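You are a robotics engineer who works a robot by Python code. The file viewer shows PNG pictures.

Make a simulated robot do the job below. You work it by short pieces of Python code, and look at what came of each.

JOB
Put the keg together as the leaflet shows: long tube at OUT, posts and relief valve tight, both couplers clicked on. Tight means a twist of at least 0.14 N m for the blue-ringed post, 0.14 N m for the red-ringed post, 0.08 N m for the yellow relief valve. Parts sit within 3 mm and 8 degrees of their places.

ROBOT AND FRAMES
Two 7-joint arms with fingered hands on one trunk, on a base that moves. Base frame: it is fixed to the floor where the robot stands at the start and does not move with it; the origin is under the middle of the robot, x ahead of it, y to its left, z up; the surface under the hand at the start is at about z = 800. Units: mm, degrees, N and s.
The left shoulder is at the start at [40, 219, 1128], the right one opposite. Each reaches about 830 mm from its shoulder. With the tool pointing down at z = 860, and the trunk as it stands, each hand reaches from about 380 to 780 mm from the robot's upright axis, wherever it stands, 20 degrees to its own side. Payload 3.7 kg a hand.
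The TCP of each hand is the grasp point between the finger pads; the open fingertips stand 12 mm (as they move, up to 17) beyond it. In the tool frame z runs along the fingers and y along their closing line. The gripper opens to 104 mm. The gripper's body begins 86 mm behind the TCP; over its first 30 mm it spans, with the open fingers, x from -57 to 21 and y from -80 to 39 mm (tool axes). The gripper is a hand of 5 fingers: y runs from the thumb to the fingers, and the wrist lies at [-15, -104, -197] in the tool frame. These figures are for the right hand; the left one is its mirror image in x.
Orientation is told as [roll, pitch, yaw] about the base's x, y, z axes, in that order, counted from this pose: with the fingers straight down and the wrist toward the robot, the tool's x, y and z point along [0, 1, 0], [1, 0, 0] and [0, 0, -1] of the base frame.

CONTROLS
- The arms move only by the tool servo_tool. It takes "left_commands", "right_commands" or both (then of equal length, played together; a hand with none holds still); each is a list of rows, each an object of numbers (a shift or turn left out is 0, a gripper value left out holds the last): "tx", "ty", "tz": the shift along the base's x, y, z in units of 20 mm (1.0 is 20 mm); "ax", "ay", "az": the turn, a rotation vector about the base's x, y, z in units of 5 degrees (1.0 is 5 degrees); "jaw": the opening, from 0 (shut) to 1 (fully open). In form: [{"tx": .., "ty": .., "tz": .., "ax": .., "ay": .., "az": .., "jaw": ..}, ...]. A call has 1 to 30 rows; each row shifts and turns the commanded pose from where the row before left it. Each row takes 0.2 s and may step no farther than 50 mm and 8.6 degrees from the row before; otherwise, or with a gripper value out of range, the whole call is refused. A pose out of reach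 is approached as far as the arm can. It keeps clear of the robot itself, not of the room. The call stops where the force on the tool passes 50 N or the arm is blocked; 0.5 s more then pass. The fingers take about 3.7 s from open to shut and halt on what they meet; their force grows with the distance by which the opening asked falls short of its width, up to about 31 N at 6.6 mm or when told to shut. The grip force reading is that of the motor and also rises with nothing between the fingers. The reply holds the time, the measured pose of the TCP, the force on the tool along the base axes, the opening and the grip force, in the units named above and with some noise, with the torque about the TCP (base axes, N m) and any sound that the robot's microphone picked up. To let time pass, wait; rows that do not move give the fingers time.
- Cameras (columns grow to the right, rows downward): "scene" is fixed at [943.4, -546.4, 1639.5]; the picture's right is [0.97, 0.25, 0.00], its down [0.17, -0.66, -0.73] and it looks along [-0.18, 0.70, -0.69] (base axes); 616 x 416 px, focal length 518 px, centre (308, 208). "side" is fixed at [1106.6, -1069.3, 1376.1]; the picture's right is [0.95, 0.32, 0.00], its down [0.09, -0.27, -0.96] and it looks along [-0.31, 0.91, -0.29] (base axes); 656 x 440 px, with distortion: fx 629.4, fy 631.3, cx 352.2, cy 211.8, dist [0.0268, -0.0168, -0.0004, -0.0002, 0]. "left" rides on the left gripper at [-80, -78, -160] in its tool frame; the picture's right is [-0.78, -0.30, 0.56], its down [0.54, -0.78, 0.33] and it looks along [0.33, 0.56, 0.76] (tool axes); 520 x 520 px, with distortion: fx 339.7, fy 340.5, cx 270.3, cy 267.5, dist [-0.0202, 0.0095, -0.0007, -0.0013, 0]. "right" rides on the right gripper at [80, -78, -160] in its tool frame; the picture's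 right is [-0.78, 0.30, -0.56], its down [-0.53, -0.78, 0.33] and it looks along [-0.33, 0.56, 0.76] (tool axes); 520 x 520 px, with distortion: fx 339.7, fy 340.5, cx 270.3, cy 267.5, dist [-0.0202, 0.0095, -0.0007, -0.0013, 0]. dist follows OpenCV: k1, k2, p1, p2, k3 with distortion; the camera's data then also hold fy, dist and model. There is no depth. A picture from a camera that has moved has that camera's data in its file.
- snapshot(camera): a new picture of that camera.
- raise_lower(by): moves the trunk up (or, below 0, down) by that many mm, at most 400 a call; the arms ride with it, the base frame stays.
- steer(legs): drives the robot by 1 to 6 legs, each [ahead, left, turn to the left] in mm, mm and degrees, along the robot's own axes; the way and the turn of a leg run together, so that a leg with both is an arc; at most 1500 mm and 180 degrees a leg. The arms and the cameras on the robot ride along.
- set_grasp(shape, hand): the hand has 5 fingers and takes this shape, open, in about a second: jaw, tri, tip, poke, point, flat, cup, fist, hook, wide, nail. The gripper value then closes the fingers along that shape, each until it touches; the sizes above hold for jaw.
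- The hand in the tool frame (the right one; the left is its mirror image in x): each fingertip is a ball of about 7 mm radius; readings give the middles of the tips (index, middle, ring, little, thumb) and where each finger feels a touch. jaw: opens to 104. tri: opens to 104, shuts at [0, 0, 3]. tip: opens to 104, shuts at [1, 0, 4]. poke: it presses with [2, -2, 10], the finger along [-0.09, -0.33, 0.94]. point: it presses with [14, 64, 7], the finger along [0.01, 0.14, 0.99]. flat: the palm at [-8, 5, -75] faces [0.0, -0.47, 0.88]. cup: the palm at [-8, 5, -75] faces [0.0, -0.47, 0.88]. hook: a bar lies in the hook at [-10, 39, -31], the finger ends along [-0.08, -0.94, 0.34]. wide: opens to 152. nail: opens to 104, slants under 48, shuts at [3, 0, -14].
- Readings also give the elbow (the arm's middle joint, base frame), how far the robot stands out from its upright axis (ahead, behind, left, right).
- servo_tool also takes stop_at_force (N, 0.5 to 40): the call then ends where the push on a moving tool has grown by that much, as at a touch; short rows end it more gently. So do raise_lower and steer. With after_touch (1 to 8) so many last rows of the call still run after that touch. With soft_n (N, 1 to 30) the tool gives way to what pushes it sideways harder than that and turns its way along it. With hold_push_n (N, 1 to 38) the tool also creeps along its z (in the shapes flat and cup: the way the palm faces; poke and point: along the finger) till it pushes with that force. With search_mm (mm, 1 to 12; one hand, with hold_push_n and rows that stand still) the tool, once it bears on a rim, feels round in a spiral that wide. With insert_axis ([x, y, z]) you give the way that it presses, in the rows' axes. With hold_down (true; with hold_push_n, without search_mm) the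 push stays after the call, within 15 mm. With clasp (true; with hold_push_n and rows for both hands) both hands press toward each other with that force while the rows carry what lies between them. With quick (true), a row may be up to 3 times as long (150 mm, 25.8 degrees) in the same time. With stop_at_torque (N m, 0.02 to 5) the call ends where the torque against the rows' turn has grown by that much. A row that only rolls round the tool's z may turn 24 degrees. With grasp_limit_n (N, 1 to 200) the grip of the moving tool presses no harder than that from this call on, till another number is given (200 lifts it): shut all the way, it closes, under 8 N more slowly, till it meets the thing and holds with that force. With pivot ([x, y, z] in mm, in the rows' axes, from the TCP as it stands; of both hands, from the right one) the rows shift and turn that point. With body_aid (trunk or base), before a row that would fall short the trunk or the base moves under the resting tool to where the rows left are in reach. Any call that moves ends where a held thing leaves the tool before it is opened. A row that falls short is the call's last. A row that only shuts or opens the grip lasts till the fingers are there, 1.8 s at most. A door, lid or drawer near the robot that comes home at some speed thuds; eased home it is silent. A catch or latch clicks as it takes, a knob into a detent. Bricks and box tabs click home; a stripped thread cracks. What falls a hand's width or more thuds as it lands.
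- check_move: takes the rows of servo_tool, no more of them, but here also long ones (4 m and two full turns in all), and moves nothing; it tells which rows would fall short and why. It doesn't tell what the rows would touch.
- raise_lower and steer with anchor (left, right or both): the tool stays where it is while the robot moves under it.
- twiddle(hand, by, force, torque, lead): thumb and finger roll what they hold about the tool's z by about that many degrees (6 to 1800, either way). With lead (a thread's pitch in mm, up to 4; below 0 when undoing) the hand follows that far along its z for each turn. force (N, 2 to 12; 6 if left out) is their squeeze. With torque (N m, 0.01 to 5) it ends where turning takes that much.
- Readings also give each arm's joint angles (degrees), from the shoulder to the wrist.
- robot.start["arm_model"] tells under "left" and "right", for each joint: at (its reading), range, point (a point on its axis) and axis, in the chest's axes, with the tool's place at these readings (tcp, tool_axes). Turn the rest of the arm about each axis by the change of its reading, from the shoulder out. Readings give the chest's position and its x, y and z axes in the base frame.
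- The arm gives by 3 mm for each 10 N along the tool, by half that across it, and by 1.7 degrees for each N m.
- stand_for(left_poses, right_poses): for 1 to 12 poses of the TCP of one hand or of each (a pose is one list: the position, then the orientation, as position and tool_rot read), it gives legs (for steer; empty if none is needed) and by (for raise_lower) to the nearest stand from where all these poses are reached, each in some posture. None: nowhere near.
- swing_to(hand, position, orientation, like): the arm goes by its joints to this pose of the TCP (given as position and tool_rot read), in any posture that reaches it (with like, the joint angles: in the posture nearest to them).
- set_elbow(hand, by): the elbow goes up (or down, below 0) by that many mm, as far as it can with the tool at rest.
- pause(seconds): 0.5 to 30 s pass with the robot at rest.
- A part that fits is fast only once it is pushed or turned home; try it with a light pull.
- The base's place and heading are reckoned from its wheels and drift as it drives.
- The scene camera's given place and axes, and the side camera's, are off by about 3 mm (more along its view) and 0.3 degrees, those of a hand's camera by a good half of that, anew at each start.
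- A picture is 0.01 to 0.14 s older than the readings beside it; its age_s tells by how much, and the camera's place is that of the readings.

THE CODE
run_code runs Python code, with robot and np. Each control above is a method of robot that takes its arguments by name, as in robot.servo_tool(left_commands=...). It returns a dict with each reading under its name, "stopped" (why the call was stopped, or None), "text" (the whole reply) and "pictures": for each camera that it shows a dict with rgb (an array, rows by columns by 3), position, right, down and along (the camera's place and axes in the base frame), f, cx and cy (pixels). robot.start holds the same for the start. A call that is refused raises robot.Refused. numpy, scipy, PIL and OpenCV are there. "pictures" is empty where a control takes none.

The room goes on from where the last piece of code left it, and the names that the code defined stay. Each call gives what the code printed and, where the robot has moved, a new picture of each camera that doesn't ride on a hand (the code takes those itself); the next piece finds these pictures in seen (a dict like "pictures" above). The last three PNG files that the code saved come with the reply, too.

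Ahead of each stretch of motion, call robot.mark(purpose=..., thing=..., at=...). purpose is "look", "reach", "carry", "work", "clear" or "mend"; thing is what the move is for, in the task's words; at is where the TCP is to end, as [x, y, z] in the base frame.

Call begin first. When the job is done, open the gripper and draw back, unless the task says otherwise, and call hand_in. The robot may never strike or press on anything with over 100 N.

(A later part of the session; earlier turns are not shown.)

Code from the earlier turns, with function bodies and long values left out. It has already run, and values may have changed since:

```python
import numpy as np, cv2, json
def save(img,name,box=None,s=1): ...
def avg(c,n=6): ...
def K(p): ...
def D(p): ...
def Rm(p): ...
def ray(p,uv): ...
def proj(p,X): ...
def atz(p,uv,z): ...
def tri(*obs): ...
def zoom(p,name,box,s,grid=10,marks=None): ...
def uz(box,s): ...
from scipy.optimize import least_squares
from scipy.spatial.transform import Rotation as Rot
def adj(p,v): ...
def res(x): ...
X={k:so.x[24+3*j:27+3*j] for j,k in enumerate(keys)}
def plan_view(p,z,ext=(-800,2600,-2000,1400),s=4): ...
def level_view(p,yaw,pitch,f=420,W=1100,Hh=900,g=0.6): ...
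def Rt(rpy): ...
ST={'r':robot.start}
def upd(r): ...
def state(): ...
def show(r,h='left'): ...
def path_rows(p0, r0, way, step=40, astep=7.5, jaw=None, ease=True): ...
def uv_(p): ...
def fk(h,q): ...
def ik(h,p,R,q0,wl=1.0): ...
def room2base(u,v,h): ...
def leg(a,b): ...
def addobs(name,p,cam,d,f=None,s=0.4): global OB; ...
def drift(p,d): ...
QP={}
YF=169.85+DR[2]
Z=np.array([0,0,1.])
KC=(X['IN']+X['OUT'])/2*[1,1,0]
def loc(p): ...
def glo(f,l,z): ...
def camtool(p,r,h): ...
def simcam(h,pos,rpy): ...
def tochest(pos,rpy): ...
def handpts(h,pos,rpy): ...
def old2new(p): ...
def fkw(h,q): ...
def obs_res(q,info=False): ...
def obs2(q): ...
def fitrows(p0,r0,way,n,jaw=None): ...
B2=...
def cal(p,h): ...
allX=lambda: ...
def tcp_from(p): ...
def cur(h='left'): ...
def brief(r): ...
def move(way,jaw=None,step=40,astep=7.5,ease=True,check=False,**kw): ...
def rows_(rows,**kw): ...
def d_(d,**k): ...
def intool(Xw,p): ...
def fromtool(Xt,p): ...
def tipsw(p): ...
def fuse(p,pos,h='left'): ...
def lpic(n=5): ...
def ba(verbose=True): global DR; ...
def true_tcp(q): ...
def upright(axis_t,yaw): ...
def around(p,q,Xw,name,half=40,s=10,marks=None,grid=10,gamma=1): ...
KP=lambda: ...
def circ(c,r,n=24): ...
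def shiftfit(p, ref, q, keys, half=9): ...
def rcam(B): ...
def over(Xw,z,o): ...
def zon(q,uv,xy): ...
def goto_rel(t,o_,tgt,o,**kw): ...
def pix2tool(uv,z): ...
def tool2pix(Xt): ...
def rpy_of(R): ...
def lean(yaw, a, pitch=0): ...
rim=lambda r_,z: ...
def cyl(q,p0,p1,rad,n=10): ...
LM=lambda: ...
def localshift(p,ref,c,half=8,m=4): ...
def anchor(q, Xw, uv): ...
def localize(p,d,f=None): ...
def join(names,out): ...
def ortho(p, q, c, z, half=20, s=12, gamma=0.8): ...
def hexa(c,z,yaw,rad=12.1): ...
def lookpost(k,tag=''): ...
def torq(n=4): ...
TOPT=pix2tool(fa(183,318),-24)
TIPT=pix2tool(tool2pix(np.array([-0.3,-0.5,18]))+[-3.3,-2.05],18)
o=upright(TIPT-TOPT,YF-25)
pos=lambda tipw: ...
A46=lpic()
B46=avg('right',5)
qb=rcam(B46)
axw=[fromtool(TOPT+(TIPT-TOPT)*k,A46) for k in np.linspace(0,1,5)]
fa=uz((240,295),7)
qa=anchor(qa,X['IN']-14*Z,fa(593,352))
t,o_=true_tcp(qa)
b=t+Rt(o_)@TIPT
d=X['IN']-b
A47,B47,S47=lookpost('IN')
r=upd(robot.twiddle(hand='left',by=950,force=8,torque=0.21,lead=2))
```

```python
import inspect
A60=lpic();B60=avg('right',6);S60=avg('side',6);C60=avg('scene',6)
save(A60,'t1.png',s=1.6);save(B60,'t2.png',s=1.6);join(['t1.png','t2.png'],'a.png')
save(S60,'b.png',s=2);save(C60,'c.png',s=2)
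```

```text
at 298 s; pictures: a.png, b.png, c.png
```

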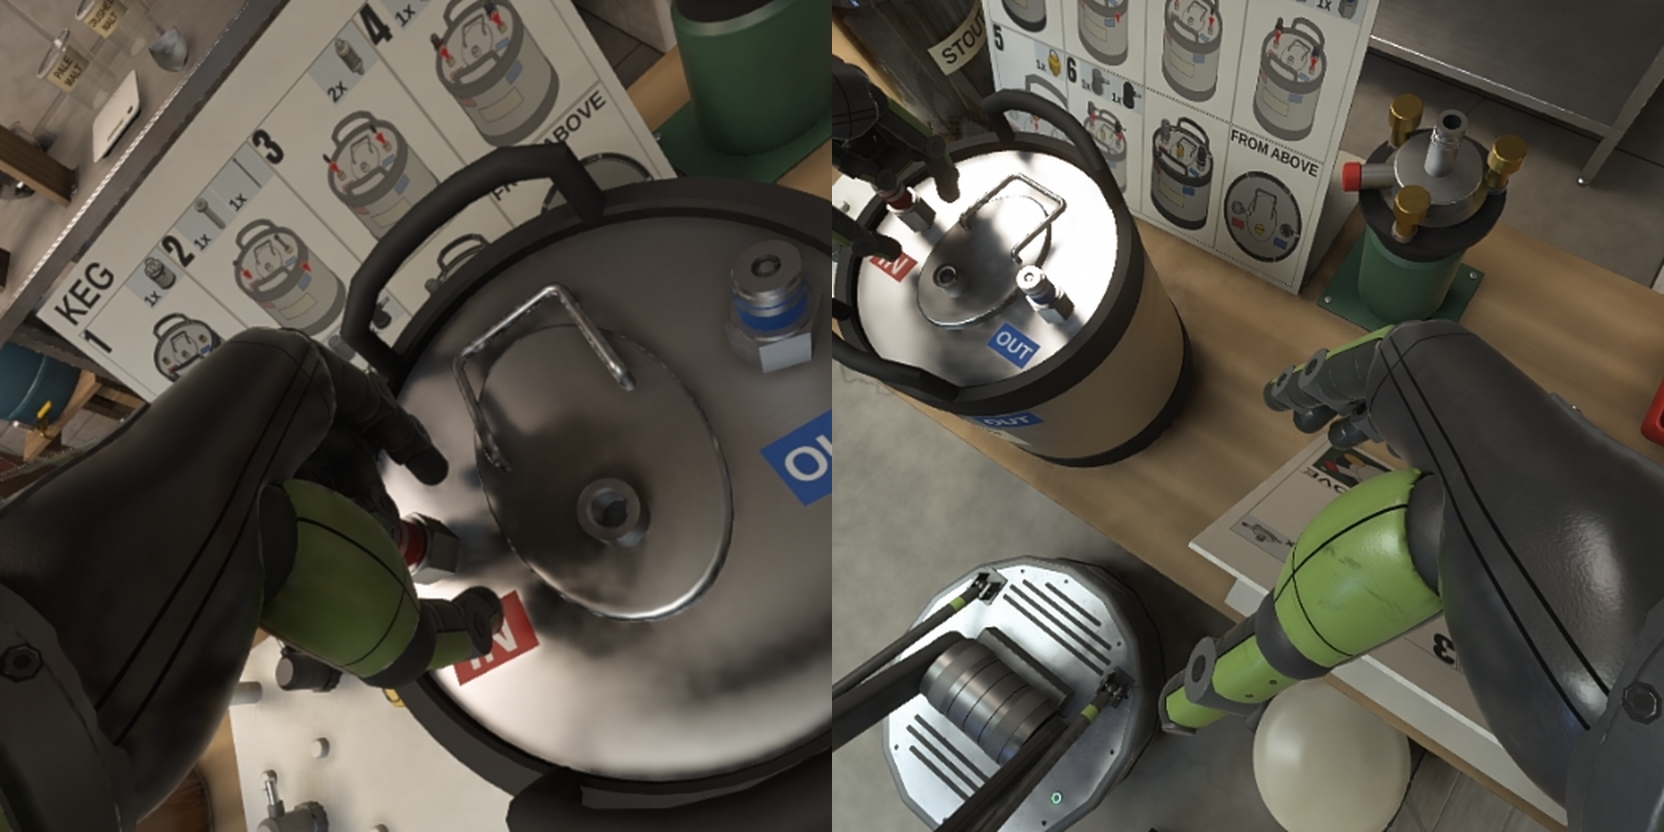

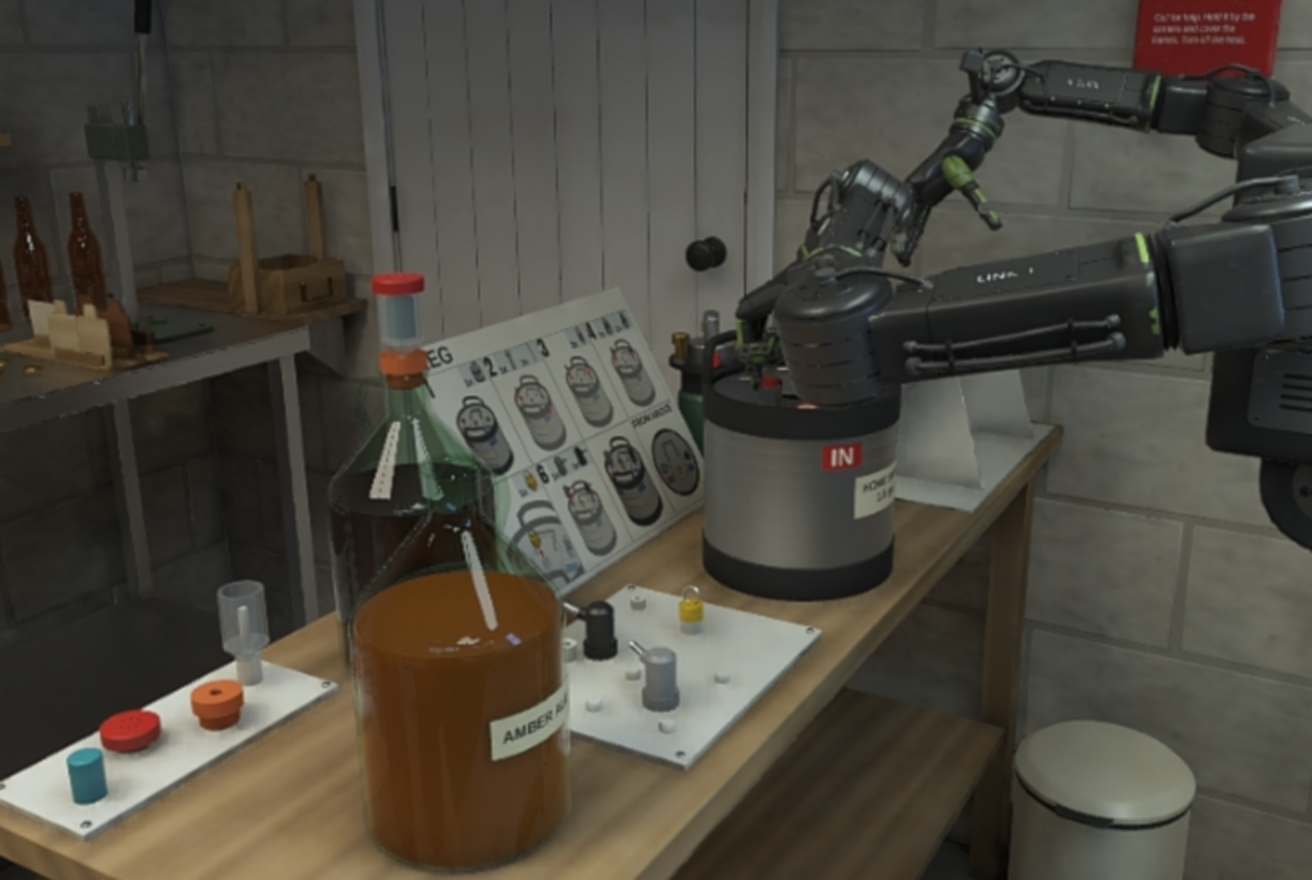

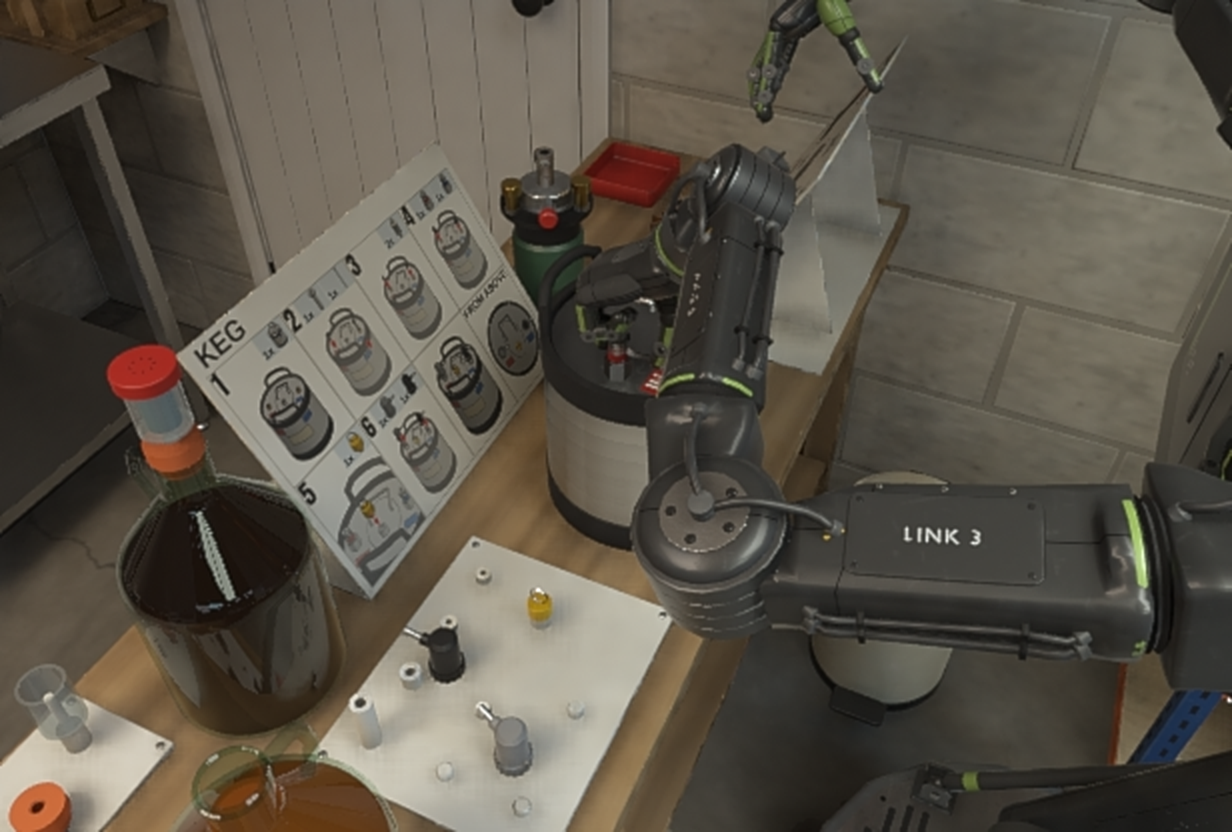

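```python
for c in [(275,95),(326,110),(385,78),(362,128),(230,340),(95,35)]:
    print(c,localshift(B60,B2,c,10,4))
sh=np.median([localshift(B60,B2,c,10,4)[0] for c in [(275,95),(326,110),(385,78),(362,128),(95,35)]],0)
qb=dict(QP['B2']);qb['cx']+=sh[0];qb['cy']+=sh[1]
zoom((255*(B60['rgb']/255.)**.6).astype(np.uint8),'t1.png',(10,80,190,240),5,marks=proj(qb,KP()))
zoom((255*(B47['rgb']/255.)**.6).astype(np.uint8),'t2.png',(10,80,190,240),5,marks=proj(qb,KP()))
join(['t1.png','t2.png'],'a.png')
zoom((255*(A60['rgb']/255.)**.6).astype(np.uint8),'b.png',(220,130,520,440),4,grid=20,marks=proj(cal(A60,'left'),KP()))
print({k:np.round(X[k],1) for k in X if k[:2] in('IN','OU','PR','in','ou')})
```

```text
(275, 95) (array([-0.5, -0.5]), 0.95)
(326, 110) (array([-0.6, -0.6]), 0.99)
(385, 78) (array([-0.5, -0.9]), 0.93)
(362, 128) (array([-0.4, -0.3]), 0.96)
(230, 340) (array([-1.3,  0. ]), 1.0)
(95, 35) (array([-0.6, -0.3]), 0.99)
{'IN': array([ 730.1,  159.5, 1018.9]), 'OUT': array([ 748.4,  298.1, 1018.5]), 'PRV': array([ 765.1,  225.4, 1023.6]), 'inl1': array([ 761. ,  180.4, 1005.2]), 'inl2': array([ 780.8,  178.2, 1005.4]), 'inl4': array([ 756.5,  146.9, 1005. ]), 'outl': array([ 773.1,  269.6, 1004.7]), 'outl2': array([ 792.7,  266.9, 1004.4]), 'outl3': array([ 777.9,  303.4, 1005.3]), 'outl4': array([ 797.6,  300.9, 1005.3]), 'OUTf': array([ 748.9,  298.5, 1022.3]), 'inl3': array([ 776. ,  144.3, 1005.2]), 'INf': array([ 730.1,  159.5, 1022.4])}
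at 298 s; pictures: a.png, b.png
```

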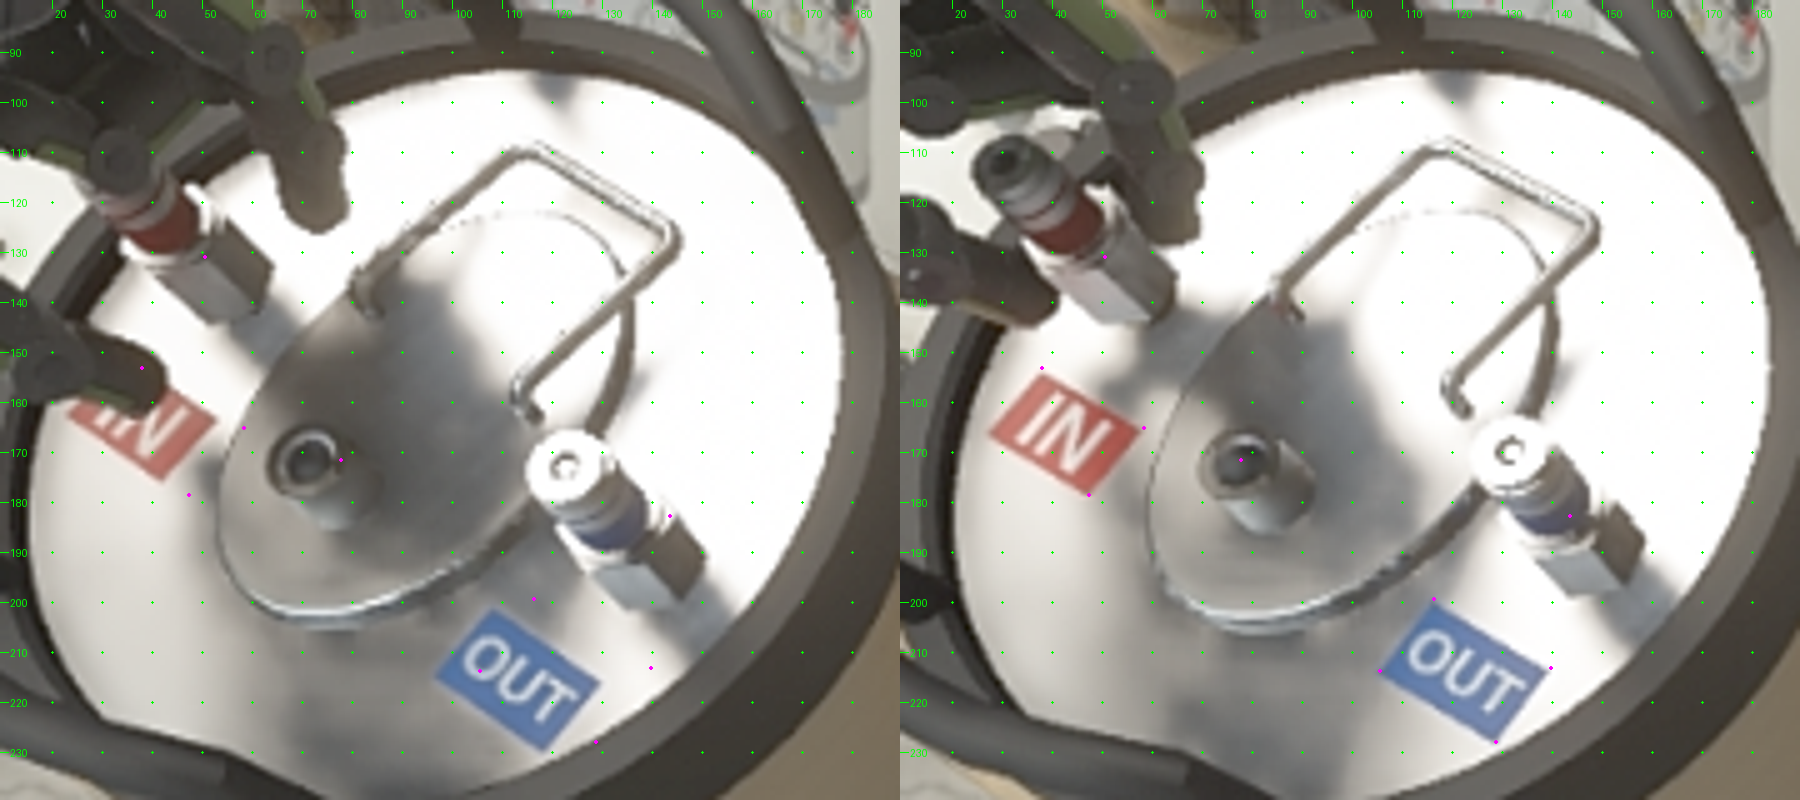

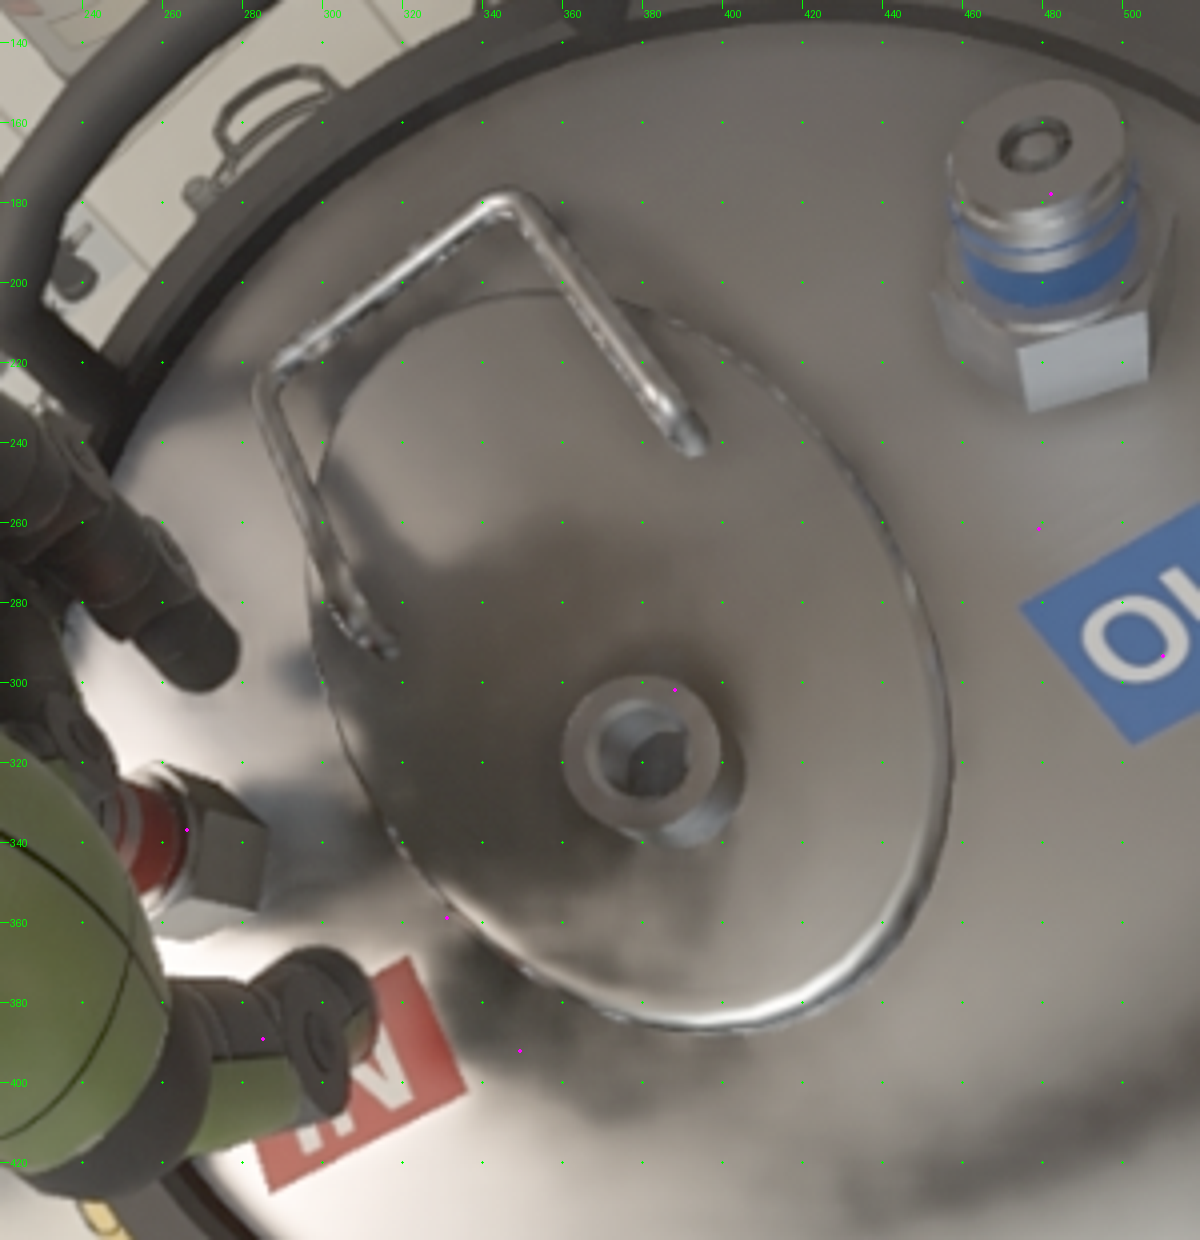

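```python
fb=uz((10,80,190,240),5);fa=uz((220,130,520,440),4)
ob={'PRV':fb(309,463),'inl1':fb(217,420),'inl2':fb(162,483),'outl':fb(488,609),'outl2':fb(434,677),'outl3':fb(602,683),'outl4':fb(546,753)}
oa={'PRV':fa(642,752),'inl1':fa(409,956),'inl2':fa(468,1091),'inl3':fa(271,1193),'outl':fa(1019,606),'outl2':fa(1133,744)}
X0={k:np.array(v) for k,v in X.items()}
def kt(v,P): 
    P=np.atleast_2d(P);return Rot.from_euler('z',v[2],degrees=True).apply(P-KC)+KC+np.r_[v[:2],0]
qa=cal(A60,'left')
def res(v):
    return np.r_[(proj(qb,kt(v,[X0[k] for k in ob]))-np.array(list(ob.values()))).ravel()/.4,
      (proj(adj(qa,v[3:]),kt(v,[X0[k] for k in oa]))-np.array(list(oa.values()))).ravel()/.4, v[3:]/np.array([.65,.65,.65,.06,.06,.06])]
s=least_squares(res,np.zeros(9));print(s.x.round(2),(s.fun*.4).round(1))
KT=s.x[:3];qa60=adj(qa,s.x[3:])
print(KC,{k:kt(KT,X0[k])[0].round(1) for k in['IN','OUT','PRV']})
print(true_tcp(qa60),cur())
```

```text
[ 3.07 -6.16 -3.28  0.23 -0.24 -0.21  0.   -0.01  0.01] [-0.5 -0.6  0.3 -0.2 -0.4  0.1  0.9 -0.3  0.1  0.   0.   0.1 -0.6  0.5
 -0.4 -0.3 -0.1 -0.5  0.9  0.1 -0.3  0.4 -0.1 -0.1 -0.   0.3  0.1 -0.2
 -0.1  0.  -0.   0.1]
[741.64256676 229.05379889   0.        ] {'IN': array([ 729.3,  154.2, 1018.9]), 'OUT': array([ 755.4,  291.4, 1018.5]), 'PRV': array([ 768. ,  217.9, 1023.6])}
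(array([ 736.41090114,  171.30738715, 1024.10928406]), array([1.11893221e-01, 8.58739988e-01, 1.67253564e+02])) (array([ 736.5318536 ,  170.33284389, 1023.52126597]), array([1.22366927e-01, 8.57931353e-01, 1.67243332e+02]))
at 298 s; pictures: none, as the robot has not moved
```

```python
KK=['IN','OUT','PRV','OUTf','INf','inl1','inl2','inl3','inl4','outl','outl2','outl3','outl4']
for k in KK: X[k]=kt(KT,X0[k])[0]
QP['B60']=qb
print(ST['r']['text'])
def rcam(B):
    sh=np.median([localshift(B,B60,c,10,4)[0] for c in [(275,95),(326,110),(385,78),(362,128),(95,35),(215,110)]],0)
    q=dict(QP['B60']);q['cx']+=sh[0];q['cy']+=sh[1]
    print('right shift',sh,'keg',localshift(B,B60,(113,216),14,10),localshift(B,B60,(72,173),12,8));return q
axw=[X['IN']+z*Z for z in np.arange(1005,1051,5)-X['IN'][2]]
around(B60,qb,X['IN']+8*Z,'t1.png',28,14,axw,gamma=.5)
axo=[X['OUT']+z*Z for z in np.arange(1005,1051,5)-X['OUT'][2]]
around(B60,qb,X['OUT']+8*Z,'t2.png',28,14,axo,gamma=.5);join(['t1.png','t2.png'],'a.png')
around(C60,QP['scene0'],X['IN']+8*Z,'t1.png',20,18,axw,gamma=.6)
around(S60,QP['side0'],X['IN']+8*Z,'t2.png',20,18,axw,gamma=.6);join(['t1.png','t2.png'],'b.png')
around(A60,qa60,X['IN'],'t1.png',35,11,axw,gamma=.6)
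around(A60,qa60,X['OUT'],'t2.png',45,9,axo,gamma=.6);join(['t1.png','t2.png'],'c.png')
```

```text
time_s: 298.4
left_position: [736.1, 171.5, 1024.5]
left_tool_rot: [0.1, 0.9, 167.3]
left_ft_force: [0.4, -0.9, 0.3]
left_ft_torque: [0.02, 0.0, -0.01]
left_finger_gap: 42.4
left_grasp_force: 0.0
left_shape: tip
left_fingertips: [[-0.4, 28.2, 4.2], [8.9, -4.2, -47.4], [24.2, -6.9, -55.0], [35.8, -7.6, -61.7], [-0.4, -28.7, 2.8]]
left_joint angles: [76.4, 16.7, -72.2, 94.3, 43.5, -90.7, 66.4]
left_elbow: [887.0, -150.2, 1153.1]
right_position: [844.6, 494.7, 1139.1]
right_tool_rot: [34.2, 20.0, -172.8]
right_ft_force: [-0.1, 0.4, 0.2]
right_ft_torque: [0.01, 0.01, 0.0]
right_finger_gap: 103.5
right_grasp_force: 0.1
right_shape: jaw
right_fingertips: [[5.5, 58.8, 3.6], [-11.0, 58.8, 4.1], [-27.2, 58.8, 0.6], [-43.1, 57.5, -19.5], [-0.5, -58.8, 2.8]]
right_joint angles: [114.6, 62.6, -108.4, 73.3, -50.7, 79.5, -171.8]
right_elbow: [1168.4, 597.1, 1285.6]
trunk travel left (down, up): [-461.0, 10.0]
robot x, y, heading: [1269.4, 80.4, 169.9]
stands out: [594.0, 297.0, 357.0, 561.0]
chest position: [1268.8, 81.5, 1222.0]
chest axes: [[-0.9854, 0.1702, -0.003], [-0.1702, -0.9854, 0.0017], [-0.0026, 0.0022, 1.0]]
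fingers rolled: 941.0
strokes: 26
stopped: it turns too hard, or the strokes slip, at about 0.03 N m
at 298 s; pictures: a.png, b.png, c.png
```

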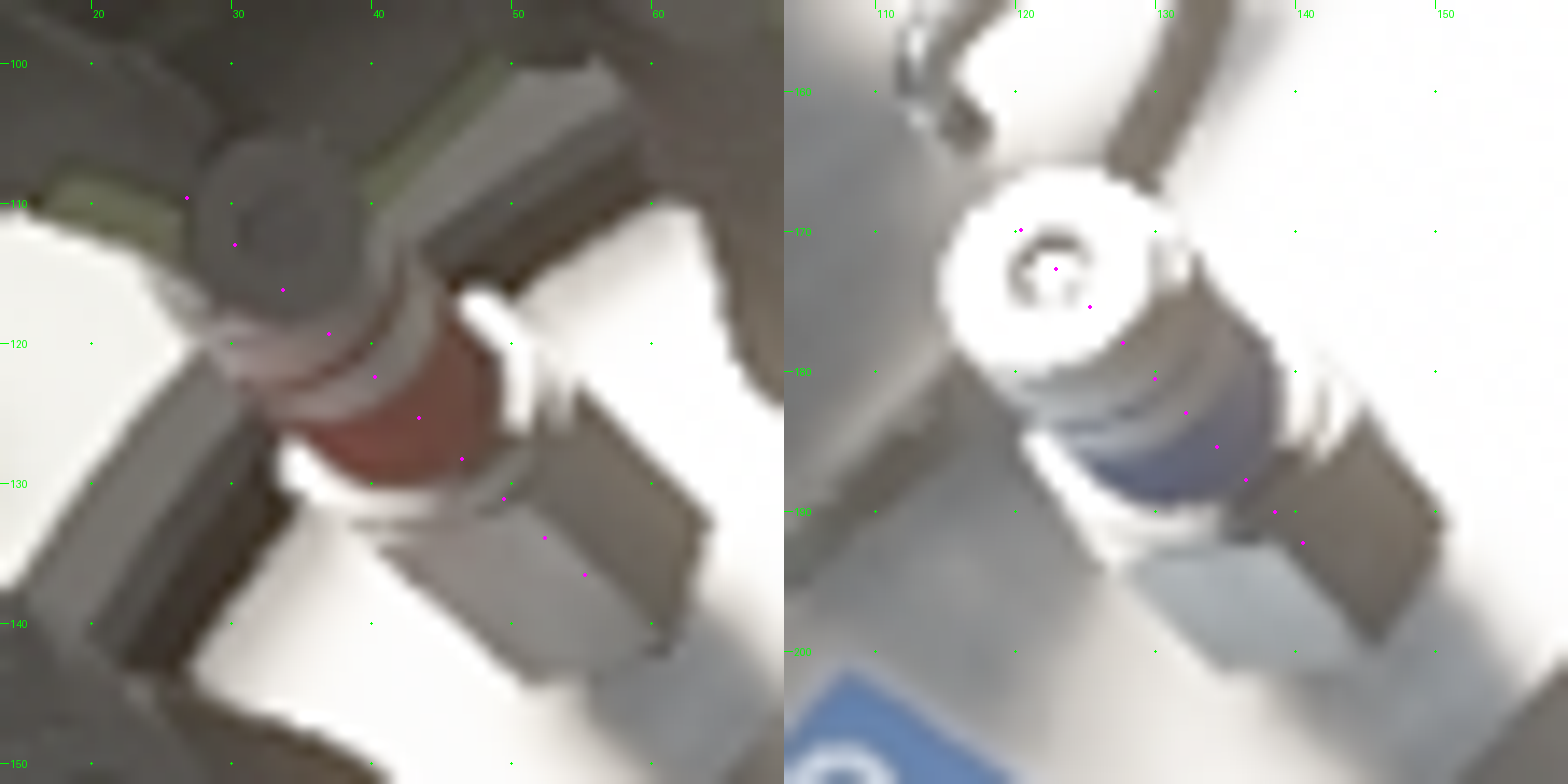

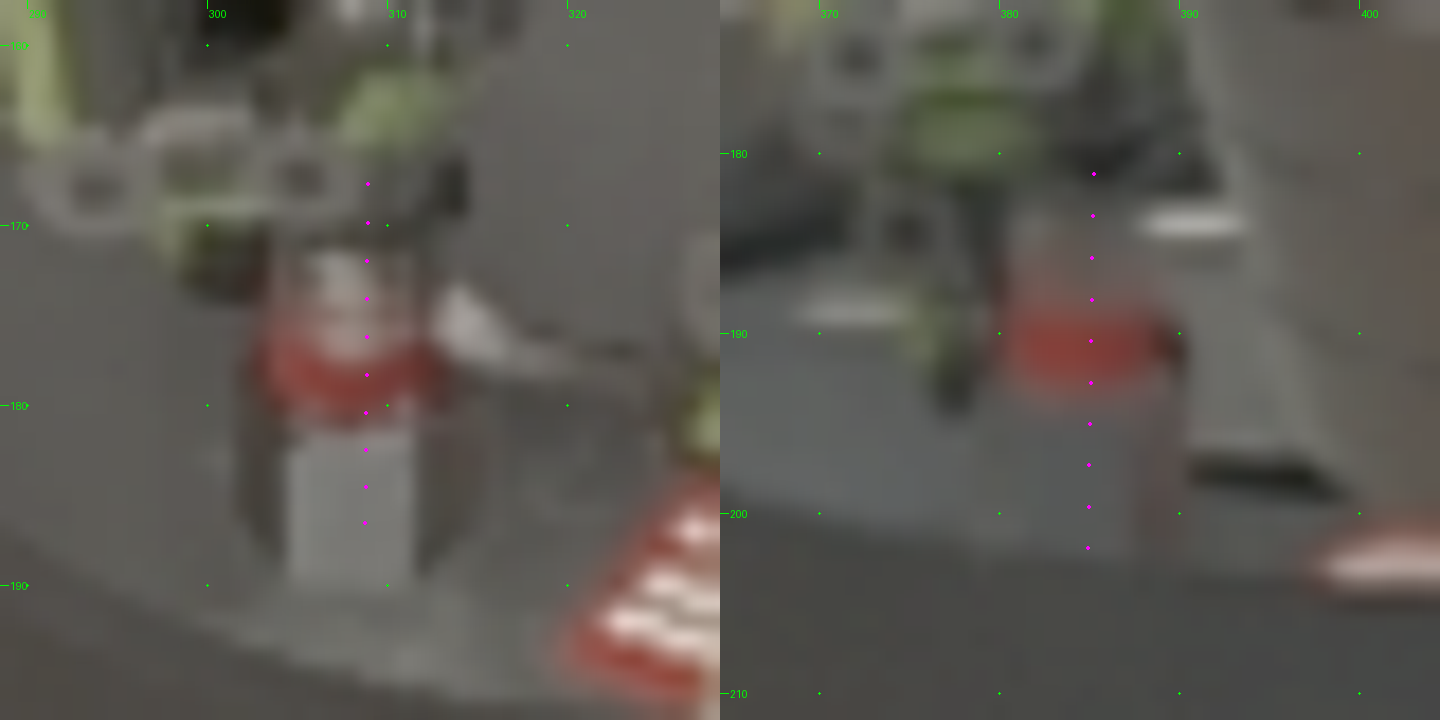

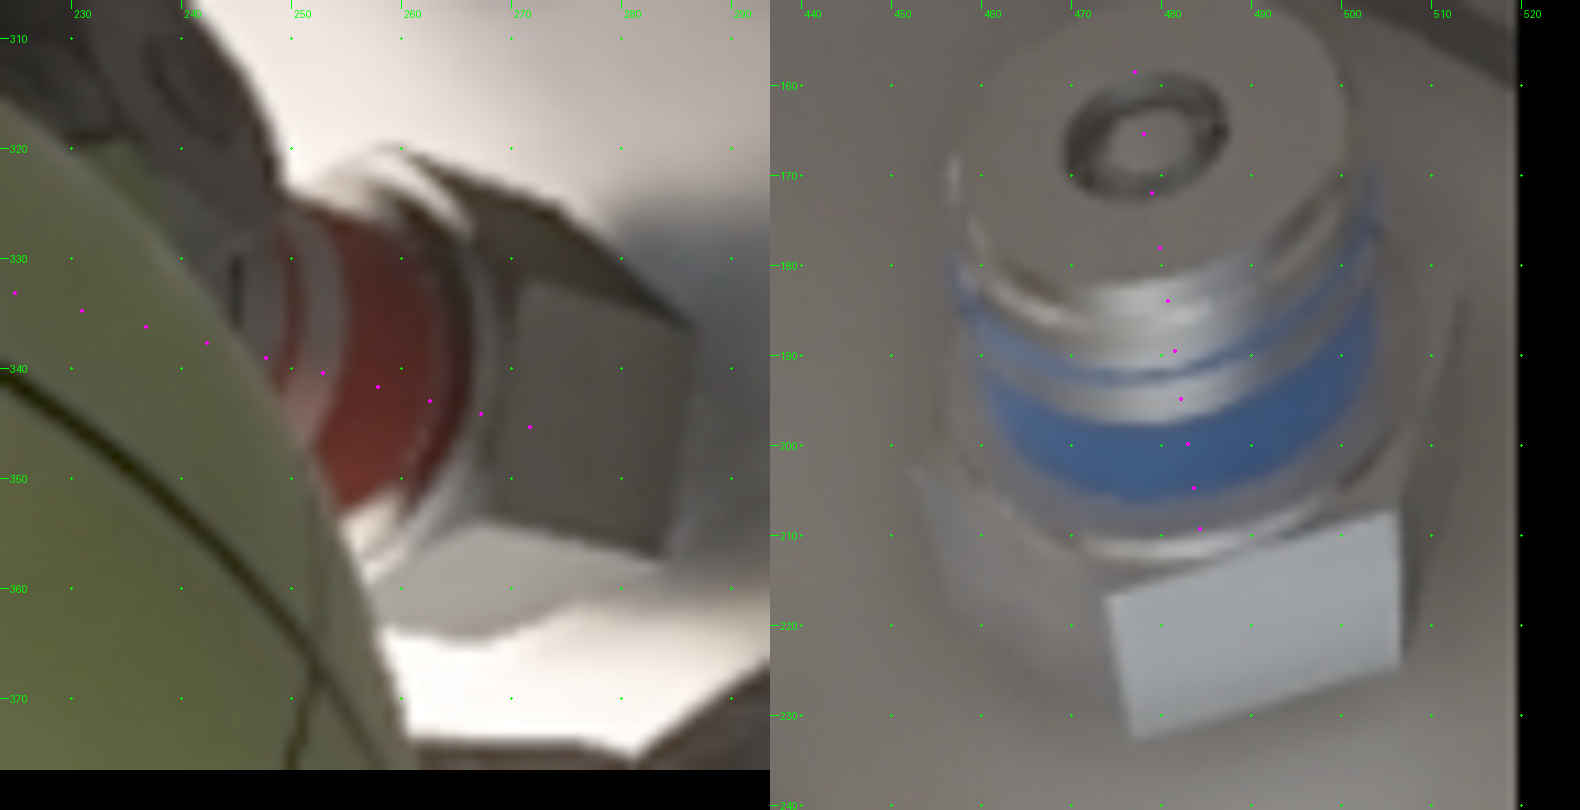

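```python
c=proj(qa60,X['IN']).round().astype(int);f1=uz((c[0]-35,c[1]-35),11)
c=proj(qa60,X['OUT']).round().astype(int);f2=uz((c[0]-45,c[1]-45),9)
c=proj(qb,X['IN']+8*Z).round().astype(int);f3=uz((c[0]-28,c[1]-28),14)
c=proj(qb,X['OUT']+8*Z).round().astype(int);f4=uz((c[0]-28,c[1]-28),14)
def hexfit(q,px,k,a0):
    def pts(v):
        c=X[k][:2]+v[3:5];o=[]
        for z in v[:2]:
            for a in (v[2],v[2]+60): o.append(np.r_[c+v[5]*np.array([np.cos(np.radians(a)),np.sin(np.radians(a))]),z])
        return o
    s=least_squares(lambda v:np.r_[(proj(q,pts(v))-px).ravel()/.4,v[3:5]/.4,(v[5]-12.1)/.3],[1020,1005,a0,0,0,12.1]);print(k,s.x.round(1),(s.fun*.4).round(1));return s.x
hr=hexfit(qa60,np.array([f1(482,520),f1(520,282),f1(666,563),f1(694,324)]),'IN',20)
hb=hexfit(qa60,np.array([f2(1105-770,595),f2(1397-770,511),f2(1132-770,740),f2(1401-770,666)]),'OUT',-30)
print(tri((qa60,f1(666,563)),(qb,f3(668,657))),tri((qa60,f1(694,324)),(qb,f3(716,520))))
```

```text
IN [ 1.0237e+03  1.0060e+03  1.5500e+01  2.0000e-01 -1.0000e-01  1.2400e+01] [ 0.1 -0.  -0.  -0.4 -0.2 -0.3  0.1  0.7  0.2 -0.1  0.4]
OUT [ 1.0230e+03  1.0047e+03 -6.1400e+01  3.0000e-01  1.0000e-01  1.2700e+01] [ 0.1  0.1 -0.2 -0.1  0.3 -0.1 -0.2  0.1  0.3  0.1  0.8]
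(array([729.9, 148.8, 987.5]), [[-3.1, -2.8], [-0.1, 2.3]]) (array([ 725. ,  163.7, 1003.2]), [[-6.1, -5.2], [-0.2, 4.4]])
at 298 s; pictures: none, as the robot has not moved
```

```python
np.set_printoptions(suppress=True)
t,o_=true_tcp(qa60);print('post in tool',((X['IN']-t)@Rt(o_)).round(1))
o=np.array([0,0,165.5]);tgt=np.r_[(X['IN']+[.2,-.1,0]-Rt(o)@np.array([-.5,-.6,0]))[:2],1024.3]
robot.mark(purpose='mend',thing='red-ringed post',at=tgt.round(1).tolist())
r=goto_rel(t,o_,tgt,o,step=6,stop_at_force=4)
A61=lpic();B61=avg('right',5);qb=rcam(B61)
qa=cal(A61,'left')
hx=[np.r_[X['IN'][:2]+12.4*np.array([np.cos(np.radians(a)),np.sin(np.radians(a))]),z] for a in 15.5+60*np.arange(6) for z in(1023.5,1005.5)]
zoom((255*(A61['rgb']/255.)**.6).astype(np.uint8),'a.png',(235,260,460,450),6,marks=list(proj(qa,hx+KP())))
around(B61,qb,X['IN']+8*Z,'b.png',40,10,hx,gamma=.5)
print(intool(X['IN'],A61))
```

```text
post in tool [18.3  3.3  5.2]
t 299.9 stop None tcp [ 728.6  155.8 1024.4] [  0.06   0.06 165.47] F [-0.7, -0.5, -0.9] T [-0.01, 0.0, -0.01] gap 42.4 grip 0.1 tips [-0.4, 28.2, 4.2] [-0.4, -28.7, 2.8] q [75.8, 19.8, -71.6, 95.8, 44.0, -88.6, 63.6] elbow [-199.  371. 1154.] ["left joints allow a turn about the tool's z of: [130.0, -110.0]"]
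right shift [0.1 0. ] keg (array([0.1, 0. ]), 0.85) (array([ 0. , -0.3]), 0.92)
[ 1.39370571 -0.17184187  5.27363747]
at 300 s; pictures: scene, side, a.png, b.png
```

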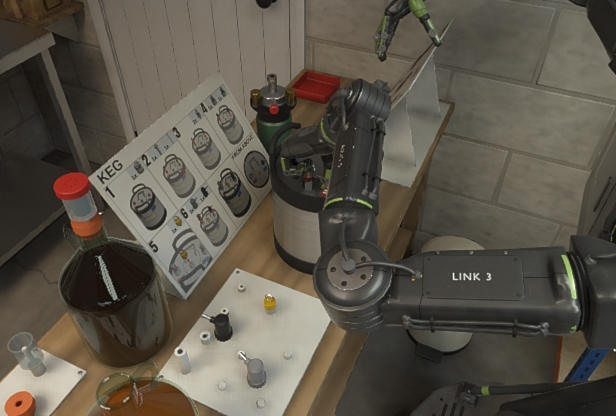

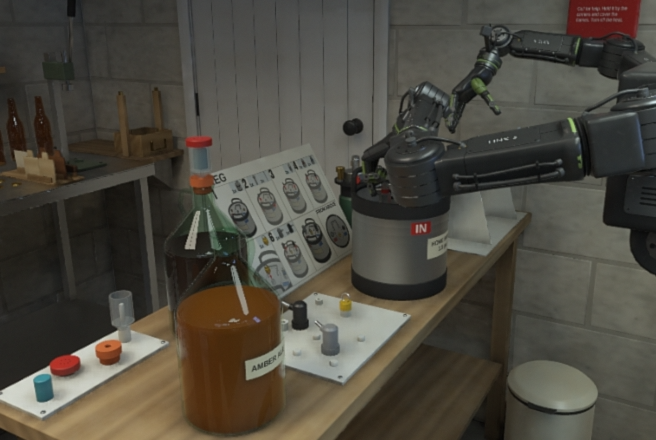

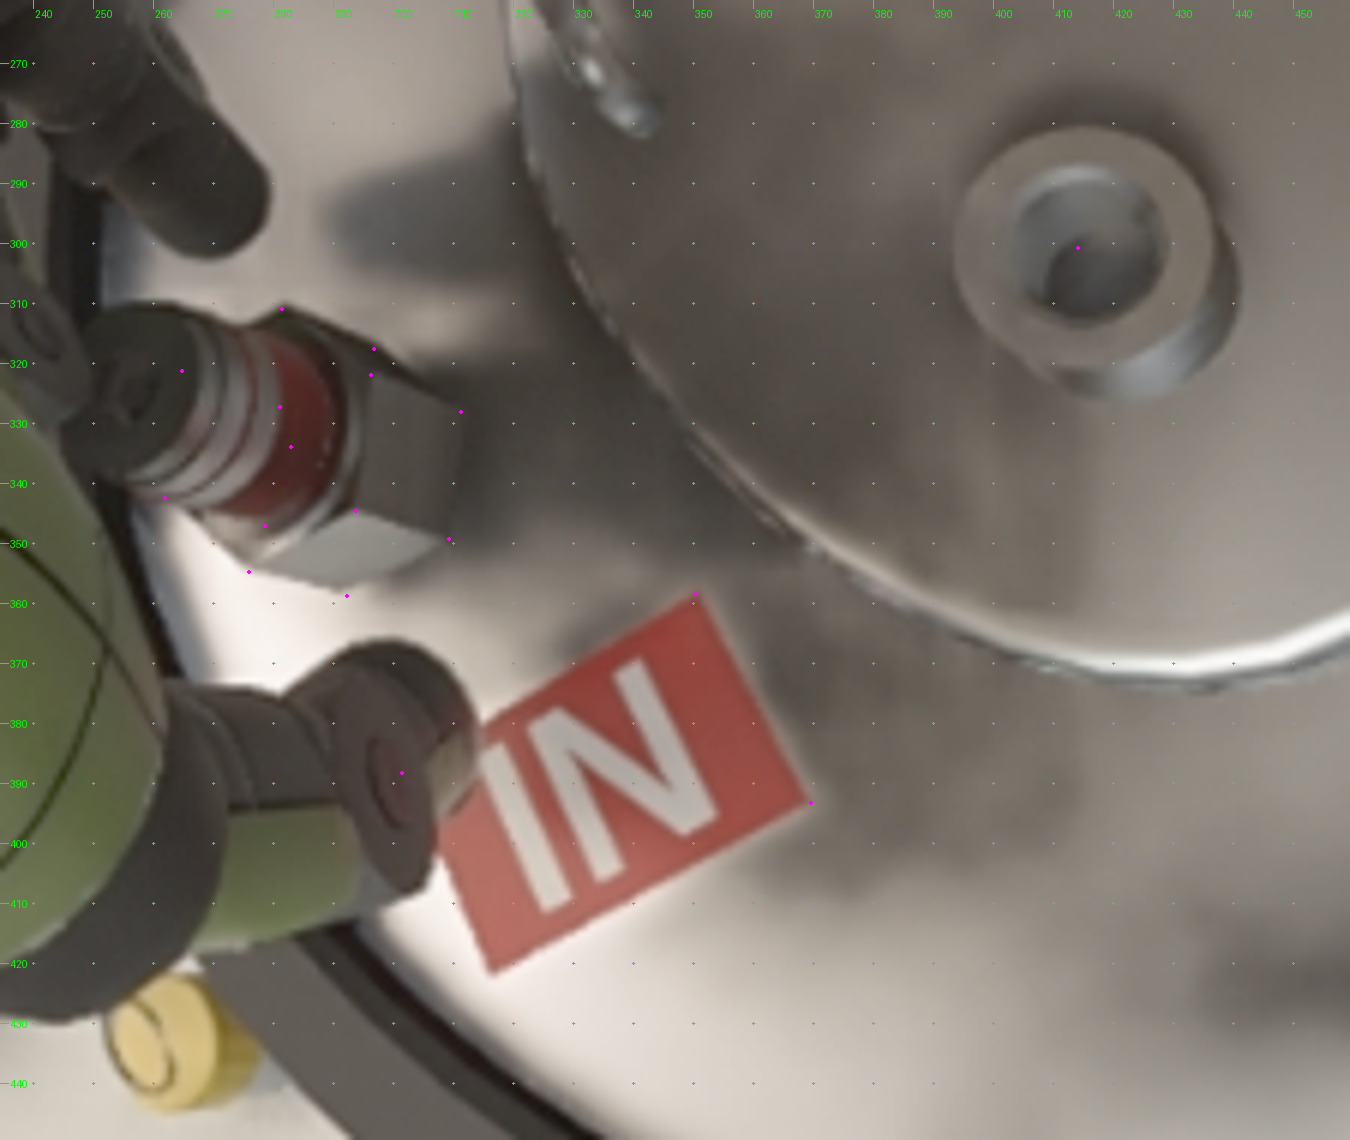

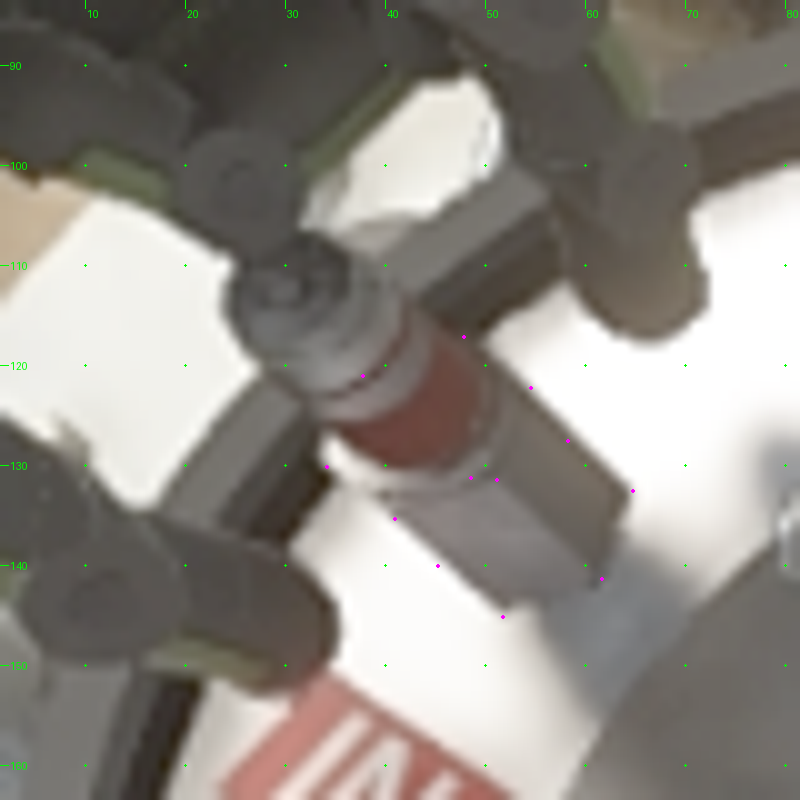

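```python
d=Rt(o)@np.array([1.6,0.2,0.6])
robot.mark(purpose='work',thing='red-ringed post',at=tgt.round(1).tolist())
r=rows_([d_(d,jaw=.32),dict(jaw=0),{},{}],grasp_limit_n=20)
r=rows_([dict(az=-0.3)]*18,stop_at_torque=0.16)
torq(3)
A62=lpic();B62=avg('right',5);qb=rcam(B62)
qa=cal(A62,'left')
zoom((255*(A62['rgb']/255.)**.6).astype(np.uint8),'a.png',(235,240,460,450),6,marks=list(proj(qa,hx+KP())))
around(B62,qb,X['IN']+8*Z,'b.png',40,10,hx,gamma=.5)
```

```text
t 302.1 stop None tcp [ 727.5  152.3 1023.6] [ -0.01   0.04 165.69] F [-2.5, -1.6, 1.0] T [0.0, 0.03, 0.0] gap 15.1 grip 20.0 tips [-0.5, 13.5, 2.8] [-0.2, -19.5, 3.0] q [75.7, 20.1, -71.5, 95.9, 43.8, -88.4, 63.4] elbow [-199.  374. 1154.] ['left_mean force: [-2.56, -0.89, 0.34]', 'left_touch: [[-1.6, 11.1, 4.8], -, -, -, [-0.5, -14.5, 2.9]]', "left joints allow a turn about the tool's z of: [130.0, -110.0]"]
t 305.8 stop stopped in row 10 (left hand): the torque grew by the amount asked; the commanded pose is now the measured one tcp [ 724.8  151.  1023.2] [  0.21   0.04 153.13] F [-1.4, -2.4, 0.2] T [0.0, 0.04, 0.13] gap 15.2 grip 20.3 tips [-0.5, 13.5, 2.8] [-1.1, -18.1, 3.0] q [75.1, 23.2, -70.3, 96.1, 48.6, -80.9, 50.2] elbow [-207.  390. 1152.] ['left_touch: [[-1.7, 11.0, 4.4], -, -, -, [-2.0, -14.5, 2.9]]', "left joints allow a turn about the tool's z of: [120.0, -120.0]", 'stopped in row 10 (left hand): the torque grew by the amount asked; the commanded pose is now the measured one']
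torque [0.16 0.16 0.12] [0.027 0.063 0.147] F [-1.7 -1.8  0.6]
right shift [0.1 0.1] keg (array([0.1, 0.2]), 0.81) (array([0.3, 0. ]), 0.84)
at 307 s; pictures: scene, side, a.png, b.png
```

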